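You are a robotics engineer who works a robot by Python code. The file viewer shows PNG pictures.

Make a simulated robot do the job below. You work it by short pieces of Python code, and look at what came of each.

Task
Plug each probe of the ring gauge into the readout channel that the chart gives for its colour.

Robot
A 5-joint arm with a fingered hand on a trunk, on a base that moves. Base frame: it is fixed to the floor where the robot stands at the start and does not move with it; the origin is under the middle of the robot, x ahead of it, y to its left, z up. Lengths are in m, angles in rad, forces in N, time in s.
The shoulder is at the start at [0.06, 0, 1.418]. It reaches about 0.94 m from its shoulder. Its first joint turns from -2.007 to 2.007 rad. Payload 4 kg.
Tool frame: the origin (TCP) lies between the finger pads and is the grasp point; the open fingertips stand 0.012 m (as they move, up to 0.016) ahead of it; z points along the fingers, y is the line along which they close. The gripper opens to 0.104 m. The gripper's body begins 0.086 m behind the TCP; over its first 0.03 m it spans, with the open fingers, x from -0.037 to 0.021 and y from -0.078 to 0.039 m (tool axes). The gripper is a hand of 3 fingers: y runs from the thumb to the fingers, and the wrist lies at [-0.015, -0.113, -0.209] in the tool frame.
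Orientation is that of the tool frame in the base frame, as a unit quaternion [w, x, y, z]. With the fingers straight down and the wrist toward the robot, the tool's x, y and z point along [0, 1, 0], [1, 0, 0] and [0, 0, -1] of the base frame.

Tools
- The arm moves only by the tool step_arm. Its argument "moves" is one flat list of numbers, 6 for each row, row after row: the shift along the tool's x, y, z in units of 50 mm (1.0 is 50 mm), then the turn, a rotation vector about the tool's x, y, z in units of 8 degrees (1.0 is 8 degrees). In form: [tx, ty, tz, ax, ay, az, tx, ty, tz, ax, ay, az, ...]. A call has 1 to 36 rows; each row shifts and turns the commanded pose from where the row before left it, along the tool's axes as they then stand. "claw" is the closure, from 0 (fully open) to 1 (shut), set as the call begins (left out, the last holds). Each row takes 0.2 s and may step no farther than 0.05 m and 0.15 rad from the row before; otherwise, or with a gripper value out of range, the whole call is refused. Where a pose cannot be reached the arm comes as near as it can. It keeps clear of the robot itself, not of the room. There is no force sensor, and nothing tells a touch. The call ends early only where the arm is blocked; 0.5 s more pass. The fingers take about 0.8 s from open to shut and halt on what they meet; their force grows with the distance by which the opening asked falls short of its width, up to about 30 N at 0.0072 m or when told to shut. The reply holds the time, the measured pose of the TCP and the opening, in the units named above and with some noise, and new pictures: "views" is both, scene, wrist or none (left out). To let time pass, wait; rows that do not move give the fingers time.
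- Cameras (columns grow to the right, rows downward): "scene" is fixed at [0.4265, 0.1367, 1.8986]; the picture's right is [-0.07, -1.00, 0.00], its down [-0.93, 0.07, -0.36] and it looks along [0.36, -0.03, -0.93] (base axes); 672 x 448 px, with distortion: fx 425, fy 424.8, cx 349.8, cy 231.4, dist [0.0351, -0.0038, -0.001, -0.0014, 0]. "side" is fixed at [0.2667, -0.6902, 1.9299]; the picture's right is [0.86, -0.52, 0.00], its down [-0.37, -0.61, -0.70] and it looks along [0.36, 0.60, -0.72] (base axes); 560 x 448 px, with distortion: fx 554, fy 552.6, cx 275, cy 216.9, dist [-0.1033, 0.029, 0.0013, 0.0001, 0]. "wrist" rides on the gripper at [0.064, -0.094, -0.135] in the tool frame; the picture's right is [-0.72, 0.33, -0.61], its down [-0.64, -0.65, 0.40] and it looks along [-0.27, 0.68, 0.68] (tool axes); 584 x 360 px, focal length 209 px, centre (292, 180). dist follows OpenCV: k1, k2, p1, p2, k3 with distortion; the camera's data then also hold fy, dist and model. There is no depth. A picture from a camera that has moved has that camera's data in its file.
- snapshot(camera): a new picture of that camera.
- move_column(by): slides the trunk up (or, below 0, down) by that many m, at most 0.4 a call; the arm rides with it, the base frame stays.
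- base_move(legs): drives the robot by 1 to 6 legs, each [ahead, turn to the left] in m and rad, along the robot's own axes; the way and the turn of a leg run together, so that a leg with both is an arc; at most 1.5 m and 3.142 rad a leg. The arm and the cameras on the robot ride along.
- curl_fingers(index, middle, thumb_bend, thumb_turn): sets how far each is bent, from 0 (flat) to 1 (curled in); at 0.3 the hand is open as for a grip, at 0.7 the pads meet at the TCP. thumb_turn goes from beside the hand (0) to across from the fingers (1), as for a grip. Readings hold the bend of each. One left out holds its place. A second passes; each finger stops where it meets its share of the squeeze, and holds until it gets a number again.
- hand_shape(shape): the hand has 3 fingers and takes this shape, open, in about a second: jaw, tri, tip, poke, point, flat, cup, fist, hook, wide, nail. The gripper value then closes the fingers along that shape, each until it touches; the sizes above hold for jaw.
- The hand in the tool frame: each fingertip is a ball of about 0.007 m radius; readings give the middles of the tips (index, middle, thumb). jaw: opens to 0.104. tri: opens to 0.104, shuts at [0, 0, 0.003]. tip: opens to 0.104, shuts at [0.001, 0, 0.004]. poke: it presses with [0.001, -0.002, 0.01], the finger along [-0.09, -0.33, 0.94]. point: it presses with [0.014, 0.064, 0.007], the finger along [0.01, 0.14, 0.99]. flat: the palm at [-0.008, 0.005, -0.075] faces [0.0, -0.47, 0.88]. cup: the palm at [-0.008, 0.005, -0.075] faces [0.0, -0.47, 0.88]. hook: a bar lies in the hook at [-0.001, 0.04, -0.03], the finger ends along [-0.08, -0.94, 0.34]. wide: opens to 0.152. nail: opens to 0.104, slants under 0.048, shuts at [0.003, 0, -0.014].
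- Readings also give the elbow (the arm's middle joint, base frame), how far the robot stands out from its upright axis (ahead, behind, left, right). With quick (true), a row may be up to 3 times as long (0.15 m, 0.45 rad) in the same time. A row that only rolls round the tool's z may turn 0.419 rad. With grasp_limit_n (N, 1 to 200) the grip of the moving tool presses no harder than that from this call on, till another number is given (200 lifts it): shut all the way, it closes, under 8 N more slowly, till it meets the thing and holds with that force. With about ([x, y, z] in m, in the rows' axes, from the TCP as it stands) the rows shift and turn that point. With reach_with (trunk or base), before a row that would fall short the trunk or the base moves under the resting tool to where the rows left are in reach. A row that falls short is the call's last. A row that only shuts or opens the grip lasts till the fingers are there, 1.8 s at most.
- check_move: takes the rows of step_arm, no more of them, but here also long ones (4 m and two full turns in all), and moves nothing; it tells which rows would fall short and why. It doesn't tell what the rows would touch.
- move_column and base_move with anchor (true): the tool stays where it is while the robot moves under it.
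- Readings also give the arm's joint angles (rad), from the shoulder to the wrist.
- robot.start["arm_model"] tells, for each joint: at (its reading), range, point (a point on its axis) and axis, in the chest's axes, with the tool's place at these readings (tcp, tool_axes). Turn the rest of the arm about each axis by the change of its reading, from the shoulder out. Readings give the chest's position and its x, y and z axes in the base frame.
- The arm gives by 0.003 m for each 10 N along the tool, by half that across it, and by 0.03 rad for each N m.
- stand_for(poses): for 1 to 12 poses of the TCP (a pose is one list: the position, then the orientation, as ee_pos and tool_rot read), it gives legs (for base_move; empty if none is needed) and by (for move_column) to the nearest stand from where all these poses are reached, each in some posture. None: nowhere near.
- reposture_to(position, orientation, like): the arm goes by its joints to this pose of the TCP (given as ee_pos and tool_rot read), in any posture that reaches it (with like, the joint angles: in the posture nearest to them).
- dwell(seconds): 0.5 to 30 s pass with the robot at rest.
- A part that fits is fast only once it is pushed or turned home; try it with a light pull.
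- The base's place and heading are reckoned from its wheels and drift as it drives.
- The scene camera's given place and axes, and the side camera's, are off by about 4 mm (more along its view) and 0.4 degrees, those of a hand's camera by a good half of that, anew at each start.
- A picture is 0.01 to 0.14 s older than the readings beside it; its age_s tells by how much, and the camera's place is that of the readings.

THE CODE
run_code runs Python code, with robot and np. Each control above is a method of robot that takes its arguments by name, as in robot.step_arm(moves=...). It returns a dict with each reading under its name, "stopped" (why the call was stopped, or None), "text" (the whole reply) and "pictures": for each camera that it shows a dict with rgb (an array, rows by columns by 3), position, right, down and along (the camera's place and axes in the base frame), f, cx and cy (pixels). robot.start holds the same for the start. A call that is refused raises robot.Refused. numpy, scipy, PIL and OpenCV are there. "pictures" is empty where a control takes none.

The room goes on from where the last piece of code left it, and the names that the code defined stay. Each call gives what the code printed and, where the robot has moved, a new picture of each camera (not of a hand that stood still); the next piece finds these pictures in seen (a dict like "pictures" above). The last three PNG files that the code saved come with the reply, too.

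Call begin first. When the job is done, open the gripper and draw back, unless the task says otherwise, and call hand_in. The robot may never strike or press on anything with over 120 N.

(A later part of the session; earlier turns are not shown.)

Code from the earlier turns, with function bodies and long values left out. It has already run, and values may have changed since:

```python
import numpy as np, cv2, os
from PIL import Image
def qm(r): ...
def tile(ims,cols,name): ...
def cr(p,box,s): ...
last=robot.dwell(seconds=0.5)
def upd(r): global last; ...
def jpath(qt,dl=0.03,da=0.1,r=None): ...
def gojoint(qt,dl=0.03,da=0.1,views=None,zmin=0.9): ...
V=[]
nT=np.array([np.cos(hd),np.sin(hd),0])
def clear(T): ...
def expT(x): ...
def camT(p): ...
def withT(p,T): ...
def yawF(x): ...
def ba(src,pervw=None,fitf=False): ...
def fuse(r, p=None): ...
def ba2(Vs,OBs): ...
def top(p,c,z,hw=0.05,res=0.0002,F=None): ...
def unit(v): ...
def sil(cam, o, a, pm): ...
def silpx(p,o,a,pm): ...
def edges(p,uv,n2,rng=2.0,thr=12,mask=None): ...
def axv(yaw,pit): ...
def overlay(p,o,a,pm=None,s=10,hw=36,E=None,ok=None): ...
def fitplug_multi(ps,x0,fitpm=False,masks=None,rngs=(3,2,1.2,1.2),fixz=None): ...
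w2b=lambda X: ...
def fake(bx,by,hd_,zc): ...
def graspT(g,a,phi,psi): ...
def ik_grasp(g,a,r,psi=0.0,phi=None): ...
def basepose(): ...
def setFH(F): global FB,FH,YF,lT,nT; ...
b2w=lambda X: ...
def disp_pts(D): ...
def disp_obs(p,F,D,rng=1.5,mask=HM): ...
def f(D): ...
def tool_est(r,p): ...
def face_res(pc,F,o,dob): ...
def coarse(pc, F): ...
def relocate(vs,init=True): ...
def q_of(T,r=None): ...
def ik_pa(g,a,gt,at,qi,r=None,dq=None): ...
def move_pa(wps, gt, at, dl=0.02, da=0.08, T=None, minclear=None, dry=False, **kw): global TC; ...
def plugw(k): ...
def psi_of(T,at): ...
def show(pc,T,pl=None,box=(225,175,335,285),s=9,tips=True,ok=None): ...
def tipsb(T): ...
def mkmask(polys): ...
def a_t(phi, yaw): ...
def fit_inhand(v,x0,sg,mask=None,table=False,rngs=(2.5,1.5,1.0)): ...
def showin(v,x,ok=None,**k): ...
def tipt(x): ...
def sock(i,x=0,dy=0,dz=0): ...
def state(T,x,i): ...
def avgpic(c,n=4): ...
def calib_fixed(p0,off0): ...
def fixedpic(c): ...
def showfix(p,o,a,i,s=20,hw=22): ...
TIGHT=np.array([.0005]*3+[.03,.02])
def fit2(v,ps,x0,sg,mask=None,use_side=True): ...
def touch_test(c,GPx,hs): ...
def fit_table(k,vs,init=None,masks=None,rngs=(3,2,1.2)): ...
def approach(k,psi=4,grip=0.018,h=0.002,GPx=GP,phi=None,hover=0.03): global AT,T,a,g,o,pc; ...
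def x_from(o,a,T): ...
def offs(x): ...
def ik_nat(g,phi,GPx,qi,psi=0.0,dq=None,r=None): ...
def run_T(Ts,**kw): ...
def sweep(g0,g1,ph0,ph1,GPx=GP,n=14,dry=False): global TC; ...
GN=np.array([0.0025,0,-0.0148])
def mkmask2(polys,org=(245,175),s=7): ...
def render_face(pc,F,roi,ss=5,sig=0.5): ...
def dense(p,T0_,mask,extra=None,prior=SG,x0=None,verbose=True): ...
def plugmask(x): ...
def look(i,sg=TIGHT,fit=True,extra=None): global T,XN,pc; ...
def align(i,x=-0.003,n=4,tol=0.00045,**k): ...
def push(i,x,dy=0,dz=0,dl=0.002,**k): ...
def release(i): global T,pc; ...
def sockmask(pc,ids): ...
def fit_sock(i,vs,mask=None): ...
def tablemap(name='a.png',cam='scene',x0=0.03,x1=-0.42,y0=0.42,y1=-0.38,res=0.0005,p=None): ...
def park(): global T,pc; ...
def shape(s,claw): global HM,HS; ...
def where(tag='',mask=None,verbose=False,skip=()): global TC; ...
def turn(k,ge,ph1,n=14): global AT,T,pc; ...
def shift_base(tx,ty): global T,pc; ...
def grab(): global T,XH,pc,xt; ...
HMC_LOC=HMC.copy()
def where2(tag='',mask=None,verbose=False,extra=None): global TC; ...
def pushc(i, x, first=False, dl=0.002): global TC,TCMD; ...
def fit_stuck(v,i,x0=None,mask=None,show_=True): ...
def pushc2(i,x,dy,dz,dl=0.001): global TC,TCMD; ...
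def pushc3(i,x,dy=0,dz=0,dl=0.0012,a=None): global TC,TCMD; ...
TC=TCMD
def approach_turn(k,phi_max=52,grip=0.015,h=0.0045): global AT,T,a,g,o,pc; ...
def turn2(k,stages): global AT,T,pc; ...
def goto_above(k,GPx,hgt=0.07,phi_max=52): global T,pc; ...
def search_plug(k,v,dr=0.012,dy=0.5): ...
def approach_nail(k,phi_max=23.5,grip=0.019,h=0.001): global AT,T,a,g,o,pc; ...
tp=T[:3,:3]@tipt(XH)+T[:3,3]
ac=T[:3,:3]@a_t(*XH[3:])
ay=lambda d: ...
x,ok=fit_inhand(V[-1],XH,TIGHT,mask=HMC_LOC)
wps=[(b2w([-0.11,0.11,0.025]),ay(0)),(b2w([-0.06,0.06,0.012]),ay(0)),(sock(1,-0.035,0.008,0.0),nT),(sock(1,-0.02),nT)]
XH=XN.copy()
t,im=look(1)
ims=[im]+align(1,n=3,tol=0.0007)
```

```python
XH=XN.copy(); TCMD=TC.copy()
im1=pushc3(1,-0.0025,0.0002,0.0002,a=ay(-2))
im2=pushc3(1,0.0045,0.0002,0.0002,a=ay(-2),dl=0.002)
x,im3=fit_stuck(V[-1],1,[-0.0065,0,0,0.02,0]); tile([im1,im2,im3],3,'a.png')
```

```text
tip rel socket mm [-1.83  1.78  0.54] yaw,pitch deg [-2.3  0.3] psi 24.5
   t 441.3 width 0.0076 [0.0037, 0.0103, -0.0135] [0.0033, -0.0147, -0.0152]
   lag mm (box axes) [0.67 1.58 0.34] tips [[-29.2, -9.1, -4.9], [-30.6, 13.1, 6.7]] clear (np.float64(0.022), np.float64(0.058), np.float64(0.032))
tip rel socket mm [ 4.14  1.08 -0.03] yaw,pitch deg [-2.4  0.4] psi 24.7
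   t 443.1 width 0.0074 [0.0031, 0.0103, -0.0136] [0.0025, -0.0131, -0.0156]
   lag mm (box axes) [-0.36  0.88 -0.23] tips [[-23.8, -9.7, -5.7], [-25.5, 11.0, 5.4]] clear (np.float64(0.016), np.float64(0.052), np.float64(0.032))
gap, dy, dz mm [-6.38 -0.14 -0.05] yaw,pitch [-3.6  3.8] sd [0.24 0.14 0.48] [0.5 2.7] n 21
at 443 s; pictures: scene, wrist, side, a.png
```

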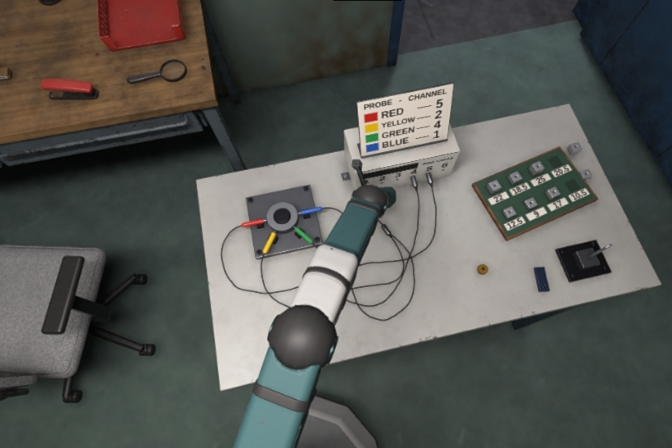

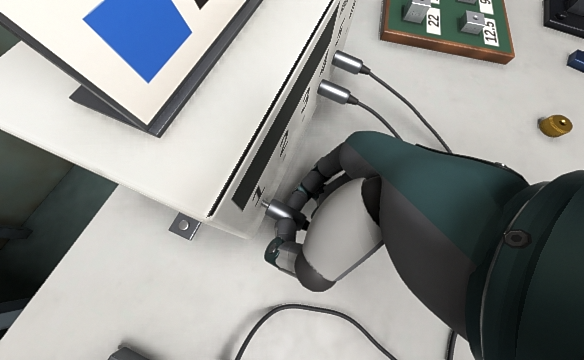

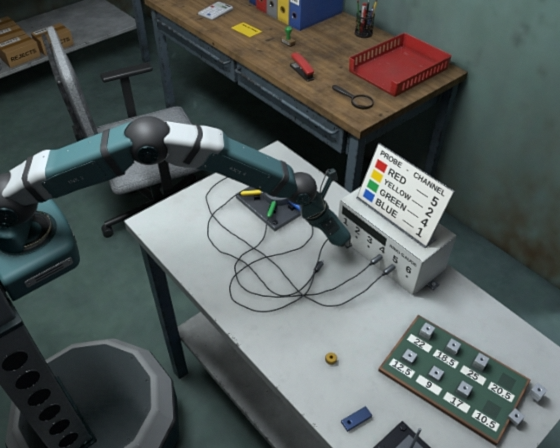

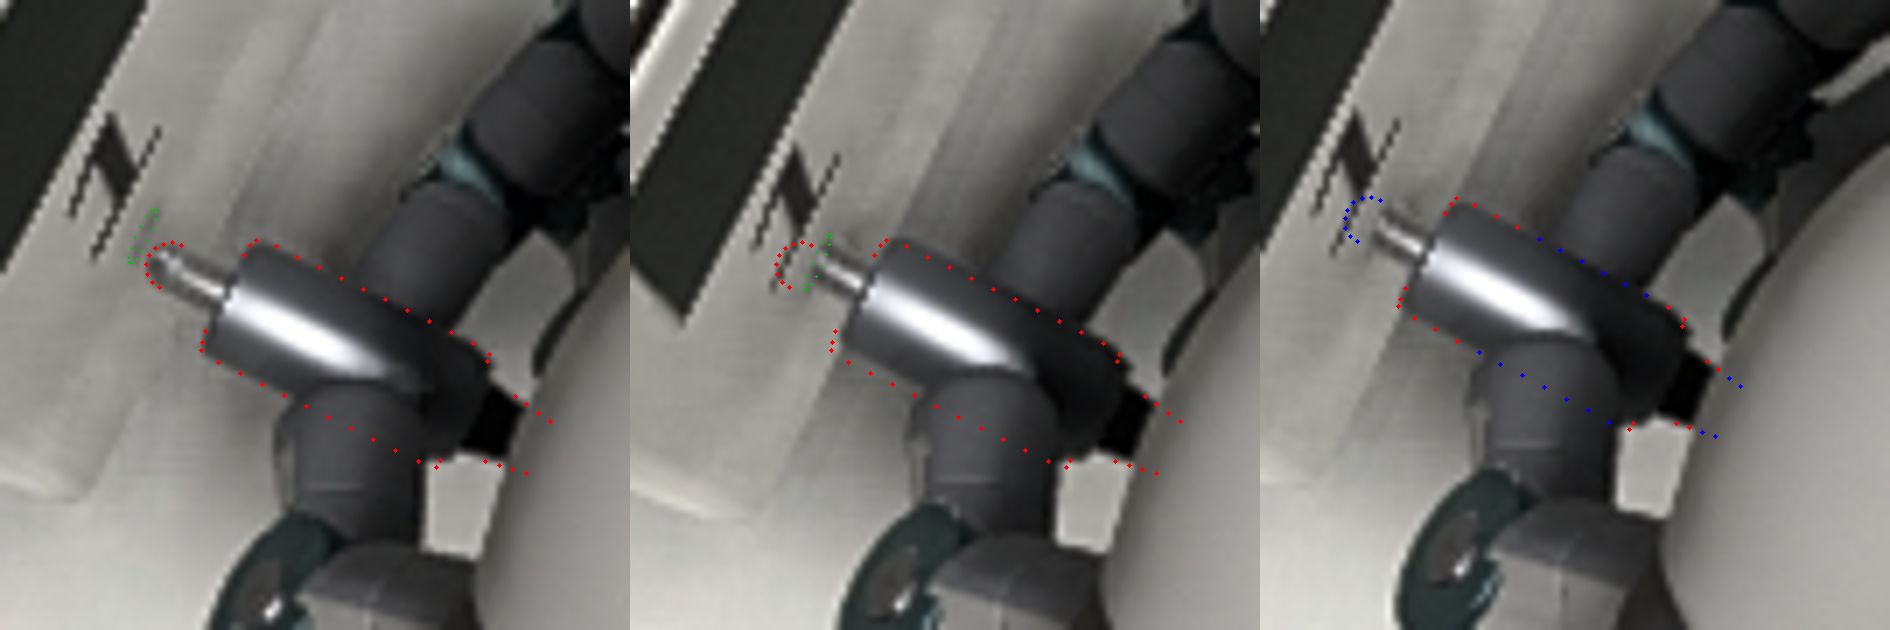

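```python
import inspect
t,im=look(1,fit=False)
xs,im2=fit_stuck(V[-1],1,x0=[-0.0064,0,0,np.radians(-3),np.radians(2)])
from PIL import Image
```

```text
tip rel socket mm [ 4.15  1.16 -0.06] yaw,pitch deg [-2.4  0.4] psi 24.7
   t 443.6 width 0.0074 [0.0031, 0.0103, -0.0136] [0.0025, -0.0131, -0.0156]
gap, dy, dz mm [-6.4  -0.16 -0.05] yaw,pitch [-3.8  3.6] sd [0.26 0.14 0.49] [0.6 3. ] n 19
(ims, cols, name)
at 444 s; pictures: scene, wrist, side
```

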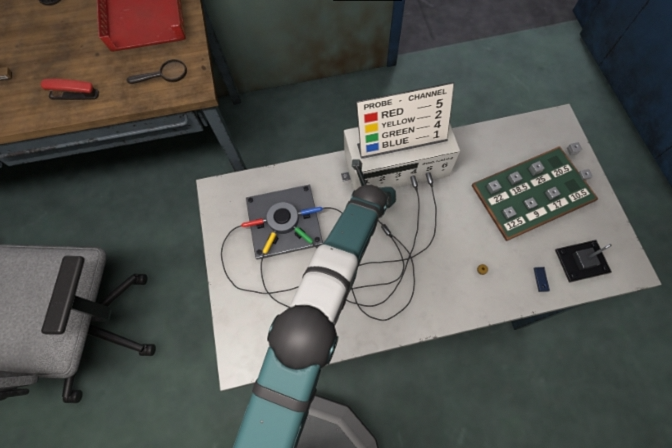

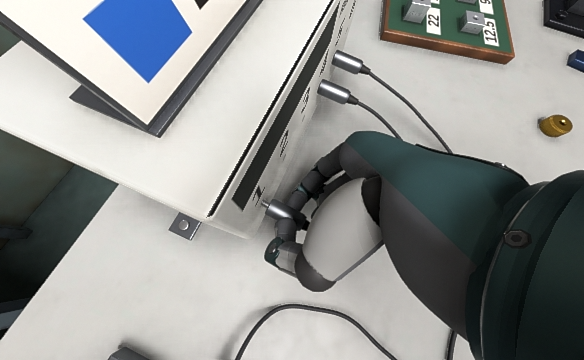

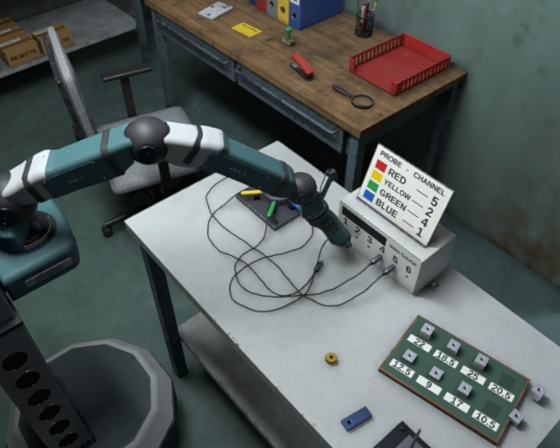

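```python
ims=[]
im=pushc3(1,0.0055,-0.0008,0.0004,a=ay(-1.5))
xs,im2=fit_stuck(V[-1],1,x0=xs); ims+=[im,im2]
tile(ims,2,'a.png')
```

```text
tip rel socket mm [4.47 0.49 0.1 ] yaw,pitch deg [-2.   0.1] psi 24.6
   t 444.7 width 0.0074 [0.0031, 0.0103, -0.0136] [0.0025, -0.0131, -0.0156]
   lag mm (box axes) [-1.03  1.29 -0.3 ] tips [[-23.4, -10.5, -5.4], [-25.3, 10.2, 5.7]] clear (np.float64(0.015), np.float64(0.051), np.float64(0.032))
gap, dy, dz mm [-6.09 -0.27 -0.1 ] yaw,pitch [-1.9  3. ] sd [0.25 0.16 0.5 ] [0.6 3. ] n 21
at 445 s; pictures: scene, wrist, side, a.png
```

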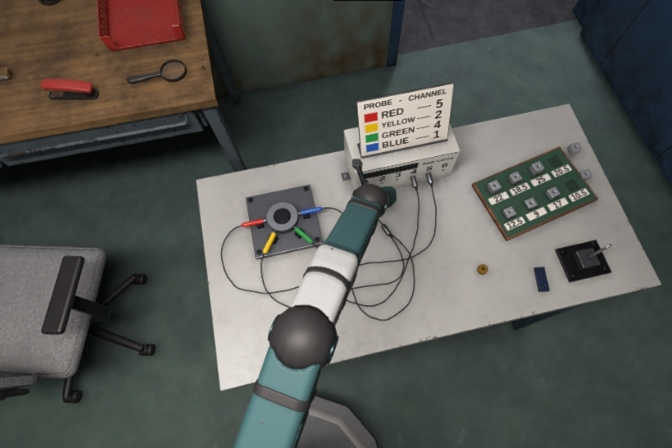

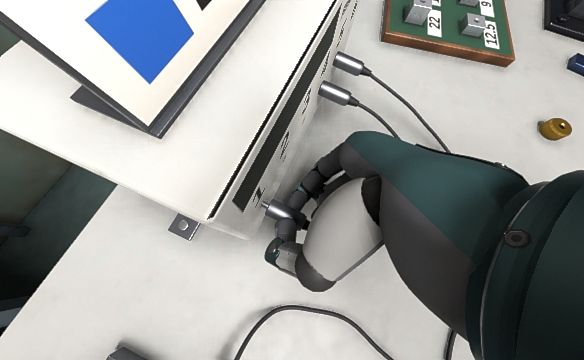

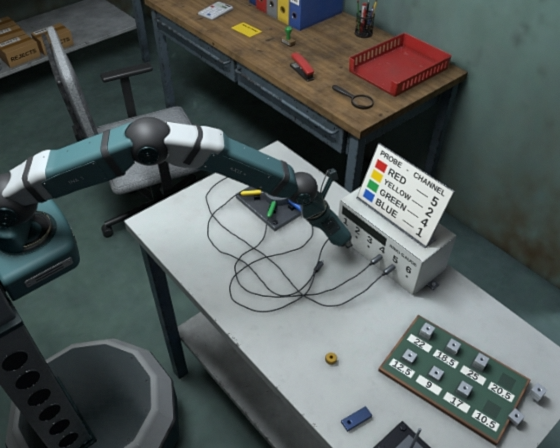

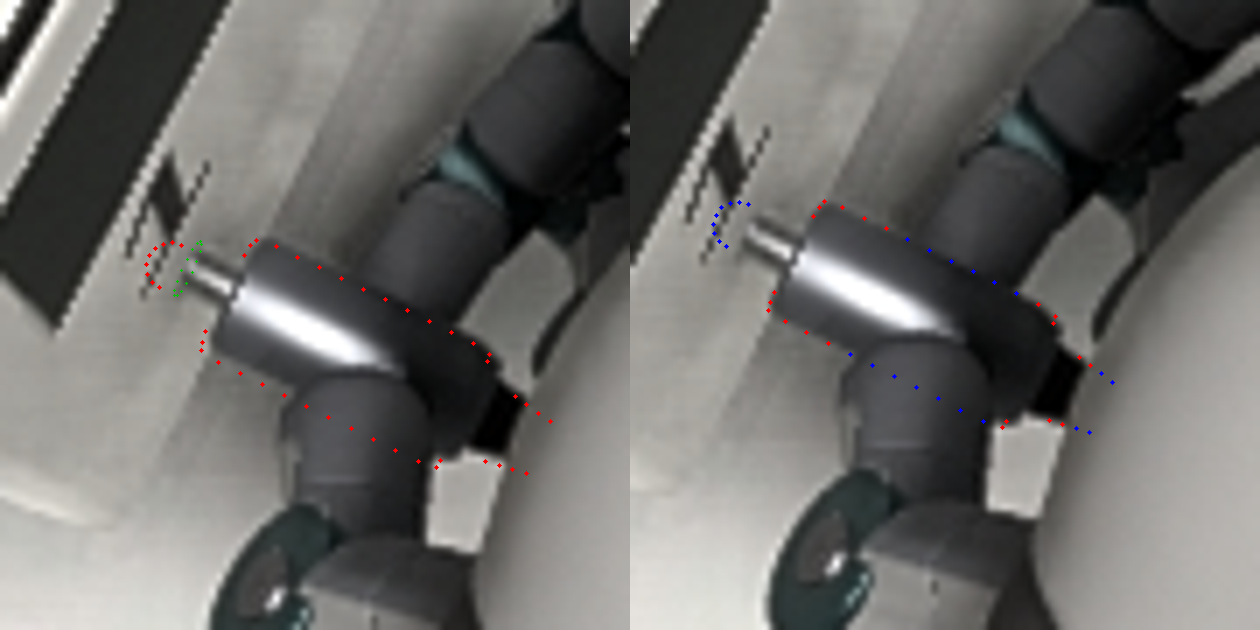

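```python
ims=[]
im=pushc3(1,0.0085,-0.0008,0.0006,a=ay(-1.5))
xs,im2=fit_stuck(V[-1],1,x0=xs); ims+=[im,im2]
tile(ims,2,'a.png')
```

```text
tip rel socket mm [ 6.13 -0.31  0.54] yaw,pitch deg [-2.   0.1] psi 24.7
   t 446.0 width 0.0074 [0.0031, 0.0103, -0.0136] [0.0018, -0.0131, -0.0168]
   lag mm (box axes) [-2.37  0.49 -0.06] tips [[-21.8, -11.2, -5.0], [-24.8, 9.1, 6.8]] clear (np.float64(0.014), np.float64(0.05), np.float64(0.032))
gap, dy, dz mm [-4.86 -0.43 -0.18] yaw,pitch [0.  3.9] sd [0.19 0.17 0.54] [0.5 2.5] n 17
at 446 s; pictures: scene, wrist, side, a.png
```

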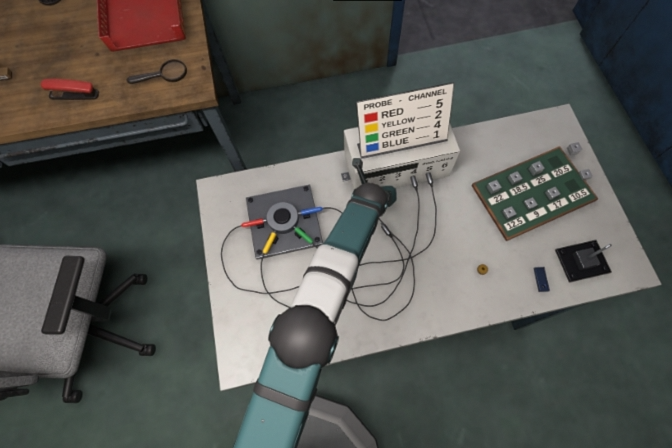

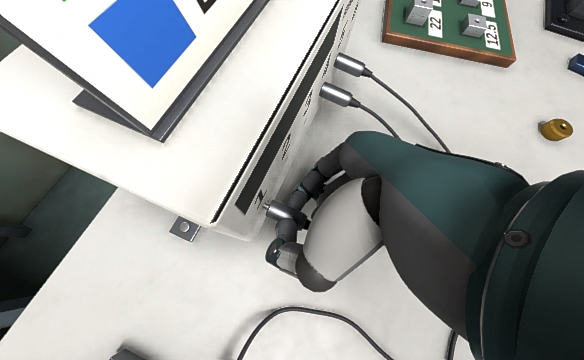

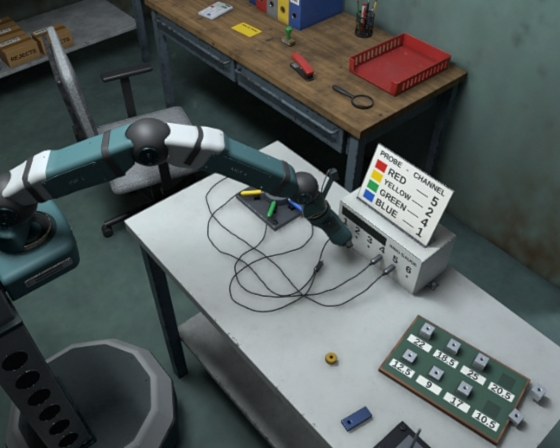

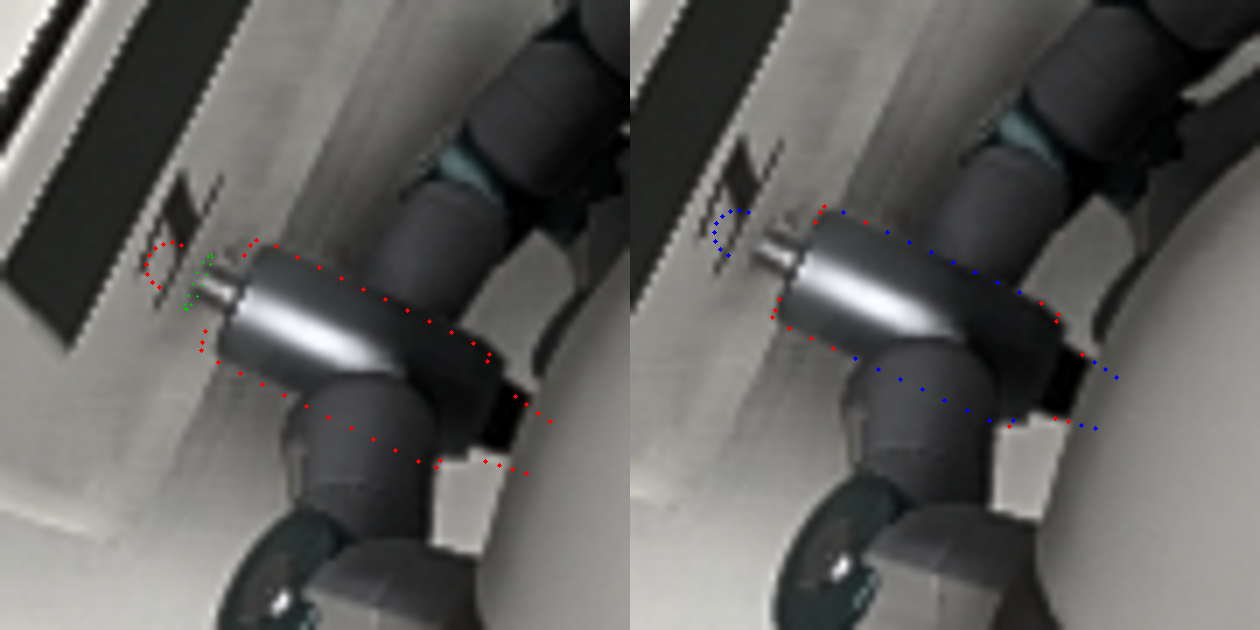

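```python
ims=[]
im=pushc3(1,0.011,-0.0001,0.0007,a=ay(-1.5))
xs,im2=fit_stuck(V[-1],1,x0=xs+[0.001,0,0,0,0]); ims+=[im,im2]
tile(ims,2,'a.png')
```

```text
tip rel socket mm [10.03 -0.11  0.14] yaw,pitch deg [-2.   0.3] psi 24.6
   t 447.4 width 0.0075 [0.0031, 0.0103, -0.0136] [0.0018, -0.0131, -0.0168]
   lag mm (box axes) [-0.97 -0.01 -0.56] tips [[-17.9, -11.0, -5.5], [-20.9, 9.3, 6.3]] clear (np.float64(0.01), np.float64(0.046), np.float64(0.032))
gap, dy, dz mm [-1.5  -0.42 -0.08] yaw,pitch [-0.6  3.8] sd [0.23 0.16 0.49] [0.6 3. ] n 17
at 447 s; pictures: scene, wrist, side, a.png
```

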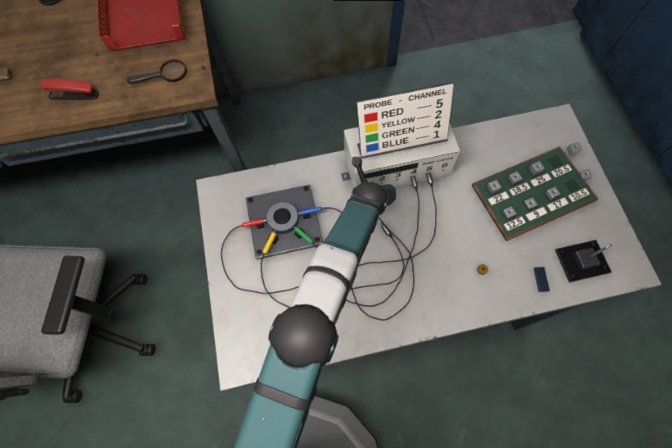

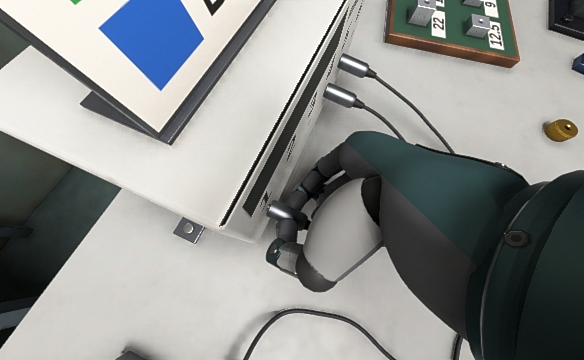

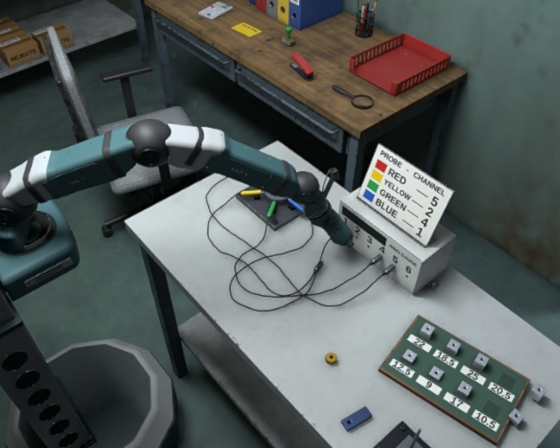

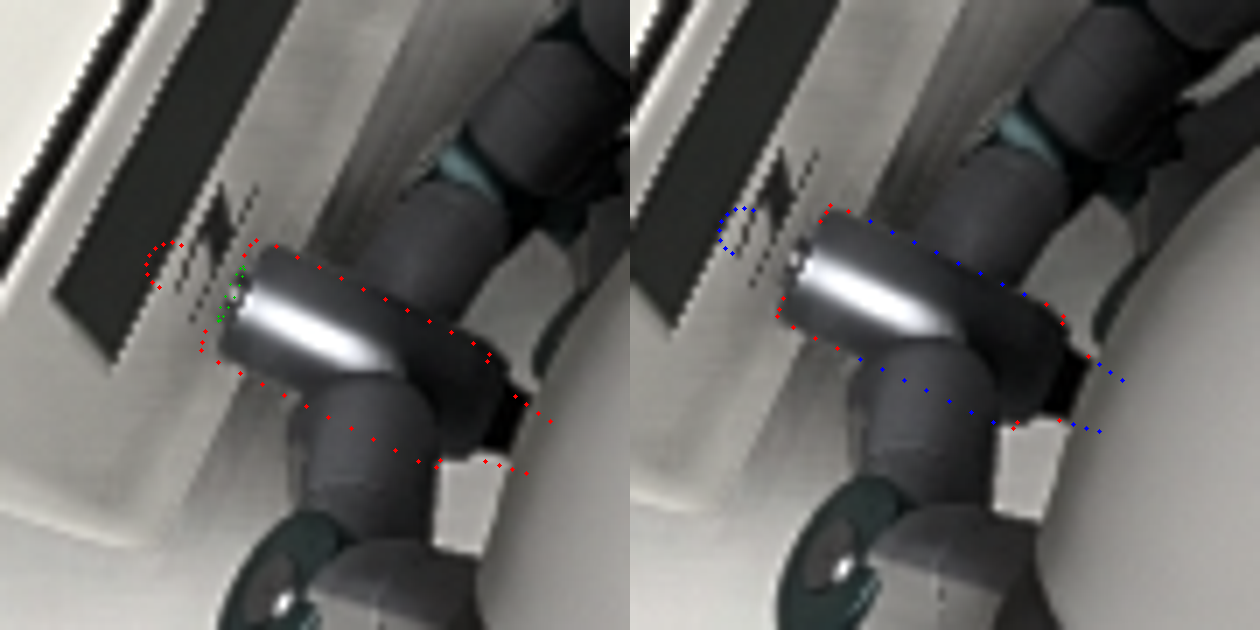

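```python
ims=[]
im=pushc3(1,0.0142,0.0,0.0008,a=ay(-1.5))
xs,im2=fit_stuck(V[-1],1,x0=xs+[0.0007,0,0,0,0]); ims+=[im,im2]
tile(ims,2,'a.png')
```

```text
tip rel socket mm [11.38 -0.36  0.71] yaw,pitch deg [-2.   0.2] psi 24.7
   t 448.7 width 0.0075 [0.0031, 0.0103, -0.0136] [0.0028, -0.0125, -0.0157]
   lag mm (box axes) [-2.82 -0.36 -0.09] tips [[-16.5, -11.3, -4.9], [-18.1, 8.7, 6.2]] clear (np.float64(0.009), np.float64(0.045), np.float64(0.032))
gap, dy, dz mm [-0.69 -0.49  0.1 ] yaw,pitch [-0.4 -1.2] sd [0.31 0.17 0.5 ] [0.7 3.9] n 16
at 449 s; pictures: scene, wrist, side, a.png
```

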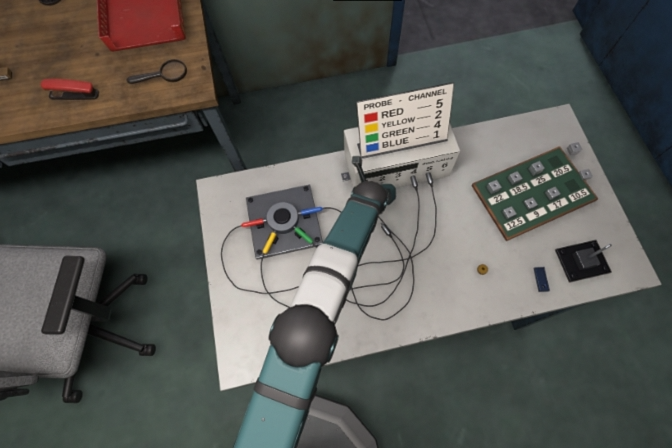

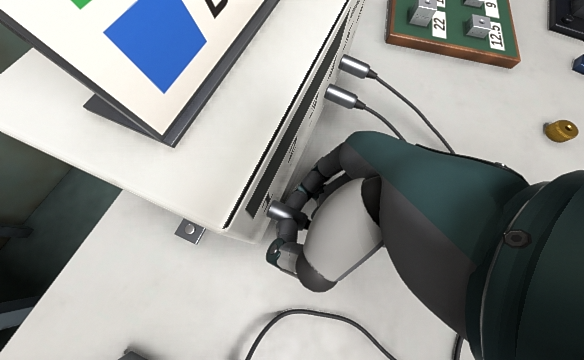

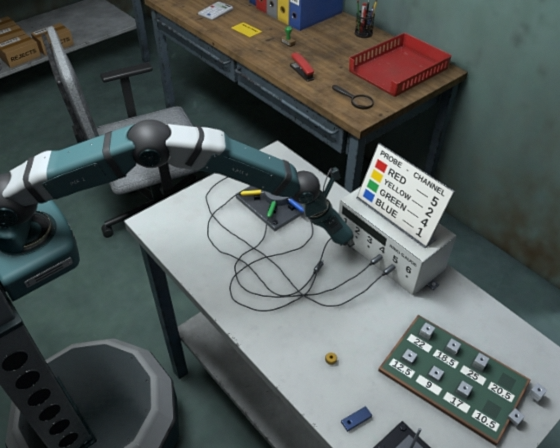

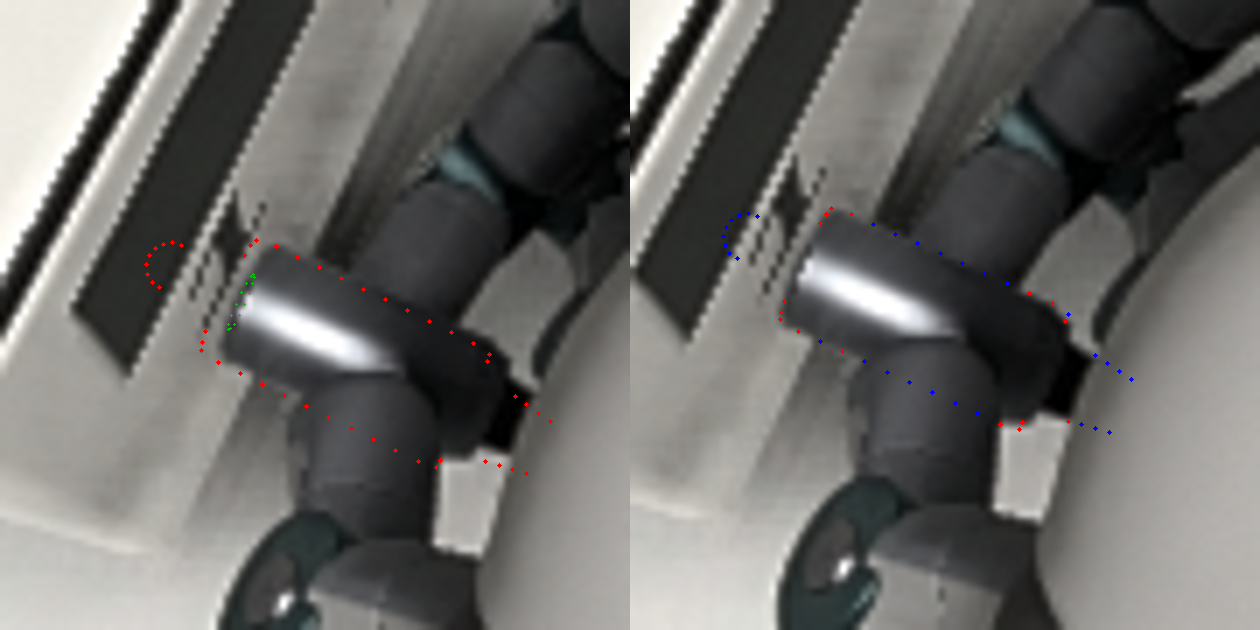

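```python
ims=[]
im=pushc3(1,0.0112,-0.0002,0.0005,a=ay(-1.5))
upd(robot.step_arm(moves=[0]*6,claw=1.0,grasp_limit_n=4))
im=pushc3(1,0.0075,-0.0002,0.0005,a=ay(-1.5))
xs,im2=fit_stuck(V[-1],1,x0=xs); ims+=[im,im2]
tile(ims,2,'a.png')
```

```text
tip rel socket mm [10.46 -0.33  0.33] yaw,pitch deg [-1.9  0.2] psi 24.5
   t 450.0 width 0.0074 [0.004, 0.0089, -0.014] [0.0028, -0.0132, -0.0159]
   lag mm (box axes) [-0.74 -0.13 -0.17] tips [[-16.8, -10.3, -4.0], [-19.2, 9.3, 6.2]] clear (np.float64(0.01), np.float64(0.046), np.float64(0.032))
tip rel socket mm [ 8.81 -0.31  0.44] yaw,pitch deg [-1.8  0.2] psi 24.4
   t 452.4 width 0.0079 [0.0028, 0.0089, -0.0141] [0.004, -0.014, -0.0147]
   lag mm (box axes) [ 1.31 -0.11 -0.06] tips [[-19.5, -10.2, -4.3], [-19.2, 10.2, 6.2]] clear (np.float64(0.011), np.float64(0.047), np.float64(0.032))
gap, dy, dz mm [-1.21 -0.4  -0.19] yaw,pitch [-2.9 -6.7] sd [0.21 0.14 0.53] [0.5 2.5] n 18
at 452 s; pictures: scene, wrist, side, a.png
```

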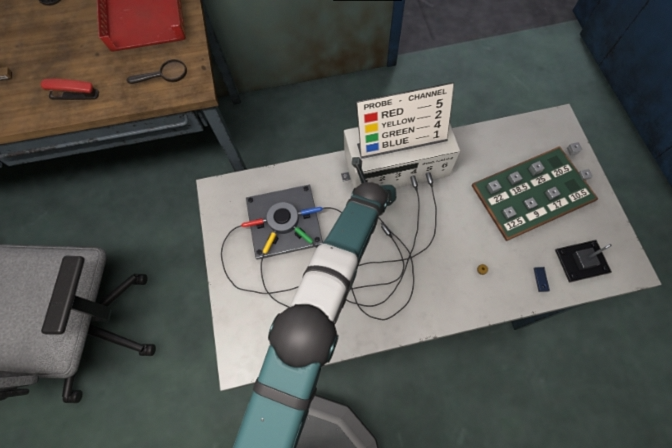

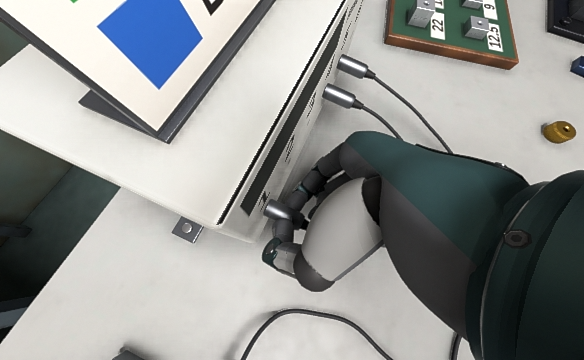

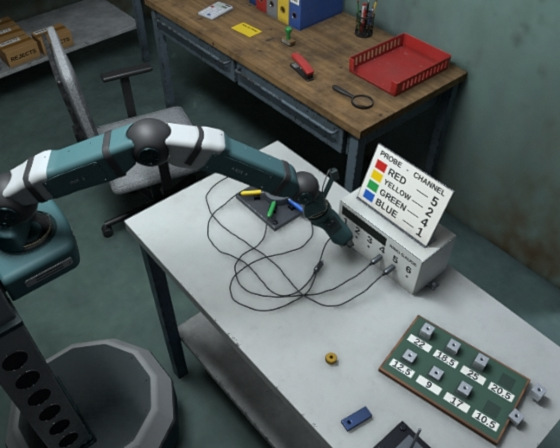

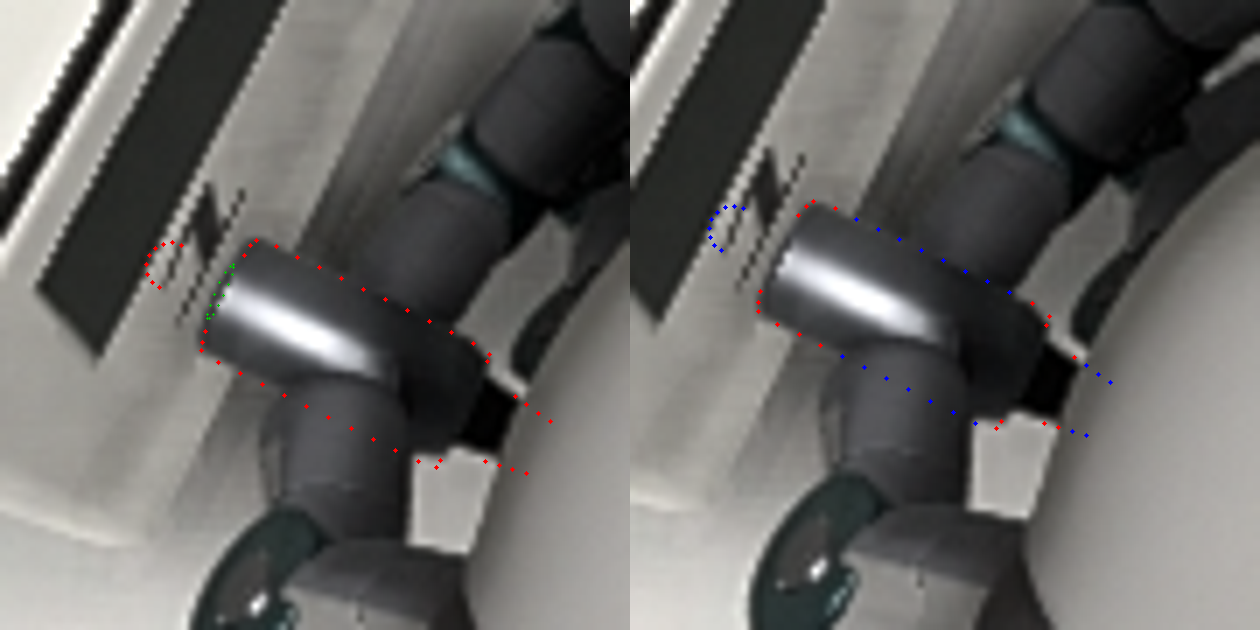

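```python
ims=[]
im=pushc3(1,0.0125,-0.0002,0.0005,a=ay(-1.5))
xs,im2=fit_stuck(V[-1],1,x0=[-0.0007,0,0,0,0]); ims+=[im2]
im=pushc3(1,0.0108,-0.0002,0.0005,a=ay(-1.5))
TC=TCMD; release(1); IN=[1,4,5]
T,pc=where('rel')
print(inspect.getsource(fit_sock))
r=fit_sock(1,V[-1:]); print(type(r))
```

```text
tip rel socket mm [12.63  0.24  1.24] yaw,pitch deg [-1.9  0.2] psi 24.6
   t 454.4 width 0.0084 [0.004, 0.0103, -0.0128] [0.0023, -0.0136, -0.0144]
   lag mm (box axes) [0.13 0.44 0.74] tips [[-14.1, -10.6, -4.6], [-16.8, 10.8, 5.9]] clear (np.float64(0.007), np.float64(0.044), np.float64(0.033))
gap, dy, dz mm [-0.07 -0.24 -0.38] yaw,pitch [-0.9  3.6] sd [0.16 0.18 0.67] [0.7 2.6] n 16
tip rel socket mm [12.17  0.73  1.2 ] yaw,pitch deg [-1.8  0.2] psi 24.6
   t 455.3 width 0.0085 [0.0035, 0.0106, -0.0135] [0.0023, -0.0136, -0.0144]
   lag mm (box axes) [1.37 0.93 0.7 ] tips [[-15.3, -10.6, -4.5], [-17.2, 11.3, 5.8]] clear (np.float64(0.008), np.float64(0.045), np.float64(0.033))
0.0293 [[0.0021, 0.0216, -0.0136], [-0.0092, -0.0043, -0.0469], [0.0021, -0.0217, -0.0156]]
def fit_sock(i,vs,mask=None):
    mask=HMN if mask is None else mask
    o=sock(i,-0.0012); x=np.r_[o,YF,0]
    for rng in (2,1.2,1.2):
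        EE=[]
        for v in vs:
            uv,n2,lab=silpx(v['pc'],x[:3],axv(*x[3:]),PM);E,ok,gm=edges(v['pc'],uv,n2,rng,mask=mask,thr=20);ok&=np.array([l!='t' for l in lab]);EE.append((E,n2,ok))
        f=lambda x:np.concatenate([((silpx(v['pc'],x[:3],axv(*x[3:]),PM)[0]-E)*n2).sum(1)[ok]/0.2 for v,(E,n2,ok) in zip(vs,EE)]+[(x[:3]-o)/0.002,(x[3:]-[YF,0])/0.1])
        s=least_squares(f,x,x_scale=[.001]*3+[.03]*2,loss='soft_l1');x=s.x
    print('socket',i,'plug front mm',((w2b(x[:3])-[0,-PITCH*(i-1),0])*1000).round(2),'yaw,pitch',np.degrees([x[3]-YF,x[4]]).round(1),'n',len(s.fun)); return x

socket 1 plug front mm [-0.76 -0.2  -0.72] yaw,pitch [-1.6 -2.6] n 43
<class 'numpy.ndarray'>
at 460 s; pictures: scene, wrist, side
```

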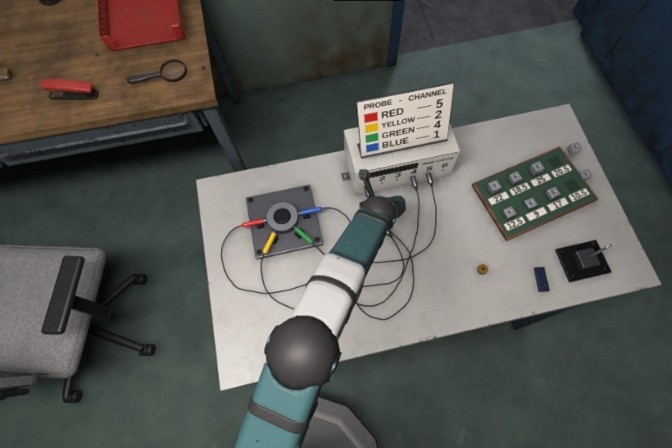

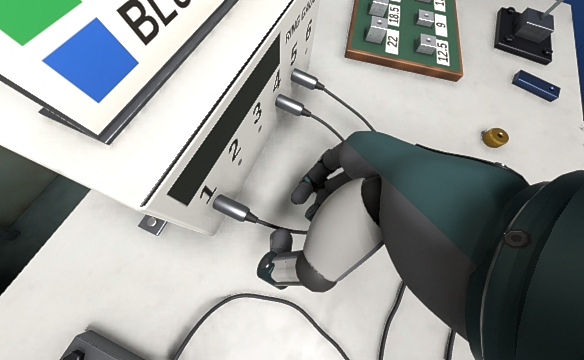

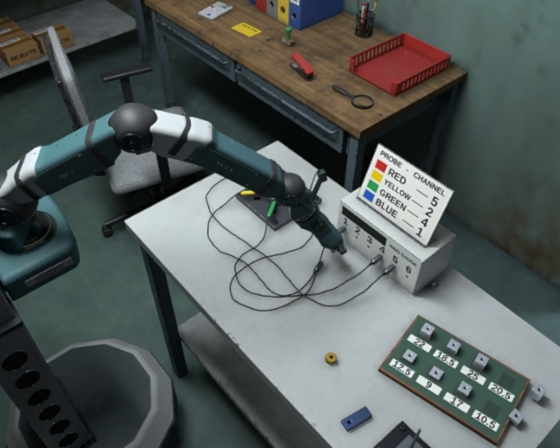

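```python
T=TC; g1=T[:3,:3]@GN+T[:3,3]; a1=T[:3,:3]@a_t(*XH[3:])
move_pa([(g1+[0,0,0.04]-0.02*nT,a1),(g1+[0,0,0.14]-0.05*nT,a1)],GN,a_t(*XH[3:]),dl=0.02,minclear=(0.02,0.02,0.03))
q=qm(last); print(q, w2b(last['ee_pos']))
QUP=q.copy()
qt=q.copy(); qt[0]=1.2
Ts=jpath(qt); print(np.array([clear(t) for t in Ts]).min(0)); print(np.array([w2b(t[:3,3]) for t in Ts[::4]]).round(3))
```

```text
[0.66  0.621 1.438 0.581 1.129] [-0.1138 -0.0057  0.1502]
[0.136 0.153 0.198]
[[-0.114 -0.006  0.15 ]
 [-0.185 -0.092  0.15 ]
 [-0.269 -0.165  0.15 ]
 [-0.365 -0.222  0.15 ]]
at 462 s; pictures: scene, wrist, side
```

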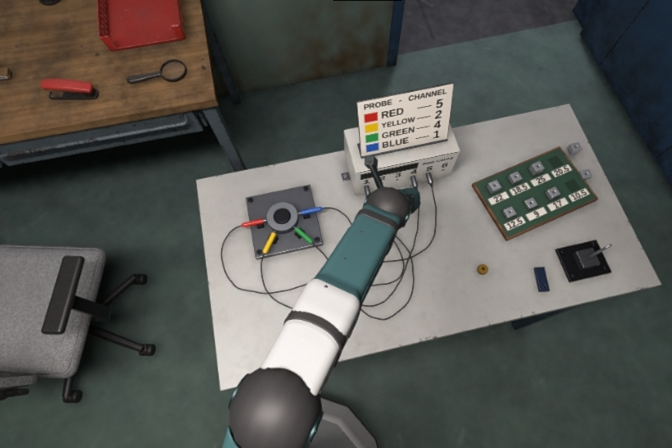

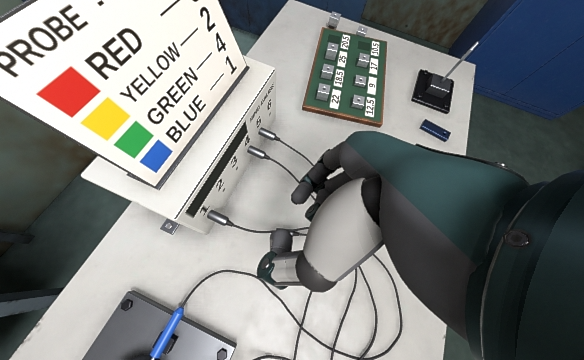

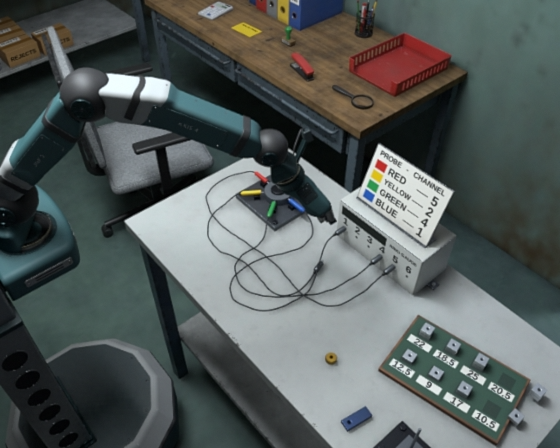

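```python
qt=QUP.copy(); qt[0]=1.4
gojoint(qt); upd(robot.dwell(seconds=0.5))
tablemap('a.png','scene'); tablemap('b.png','side')
```

```text
at 467 s; pictures: scene, wrist, side, a.png, b.png
```

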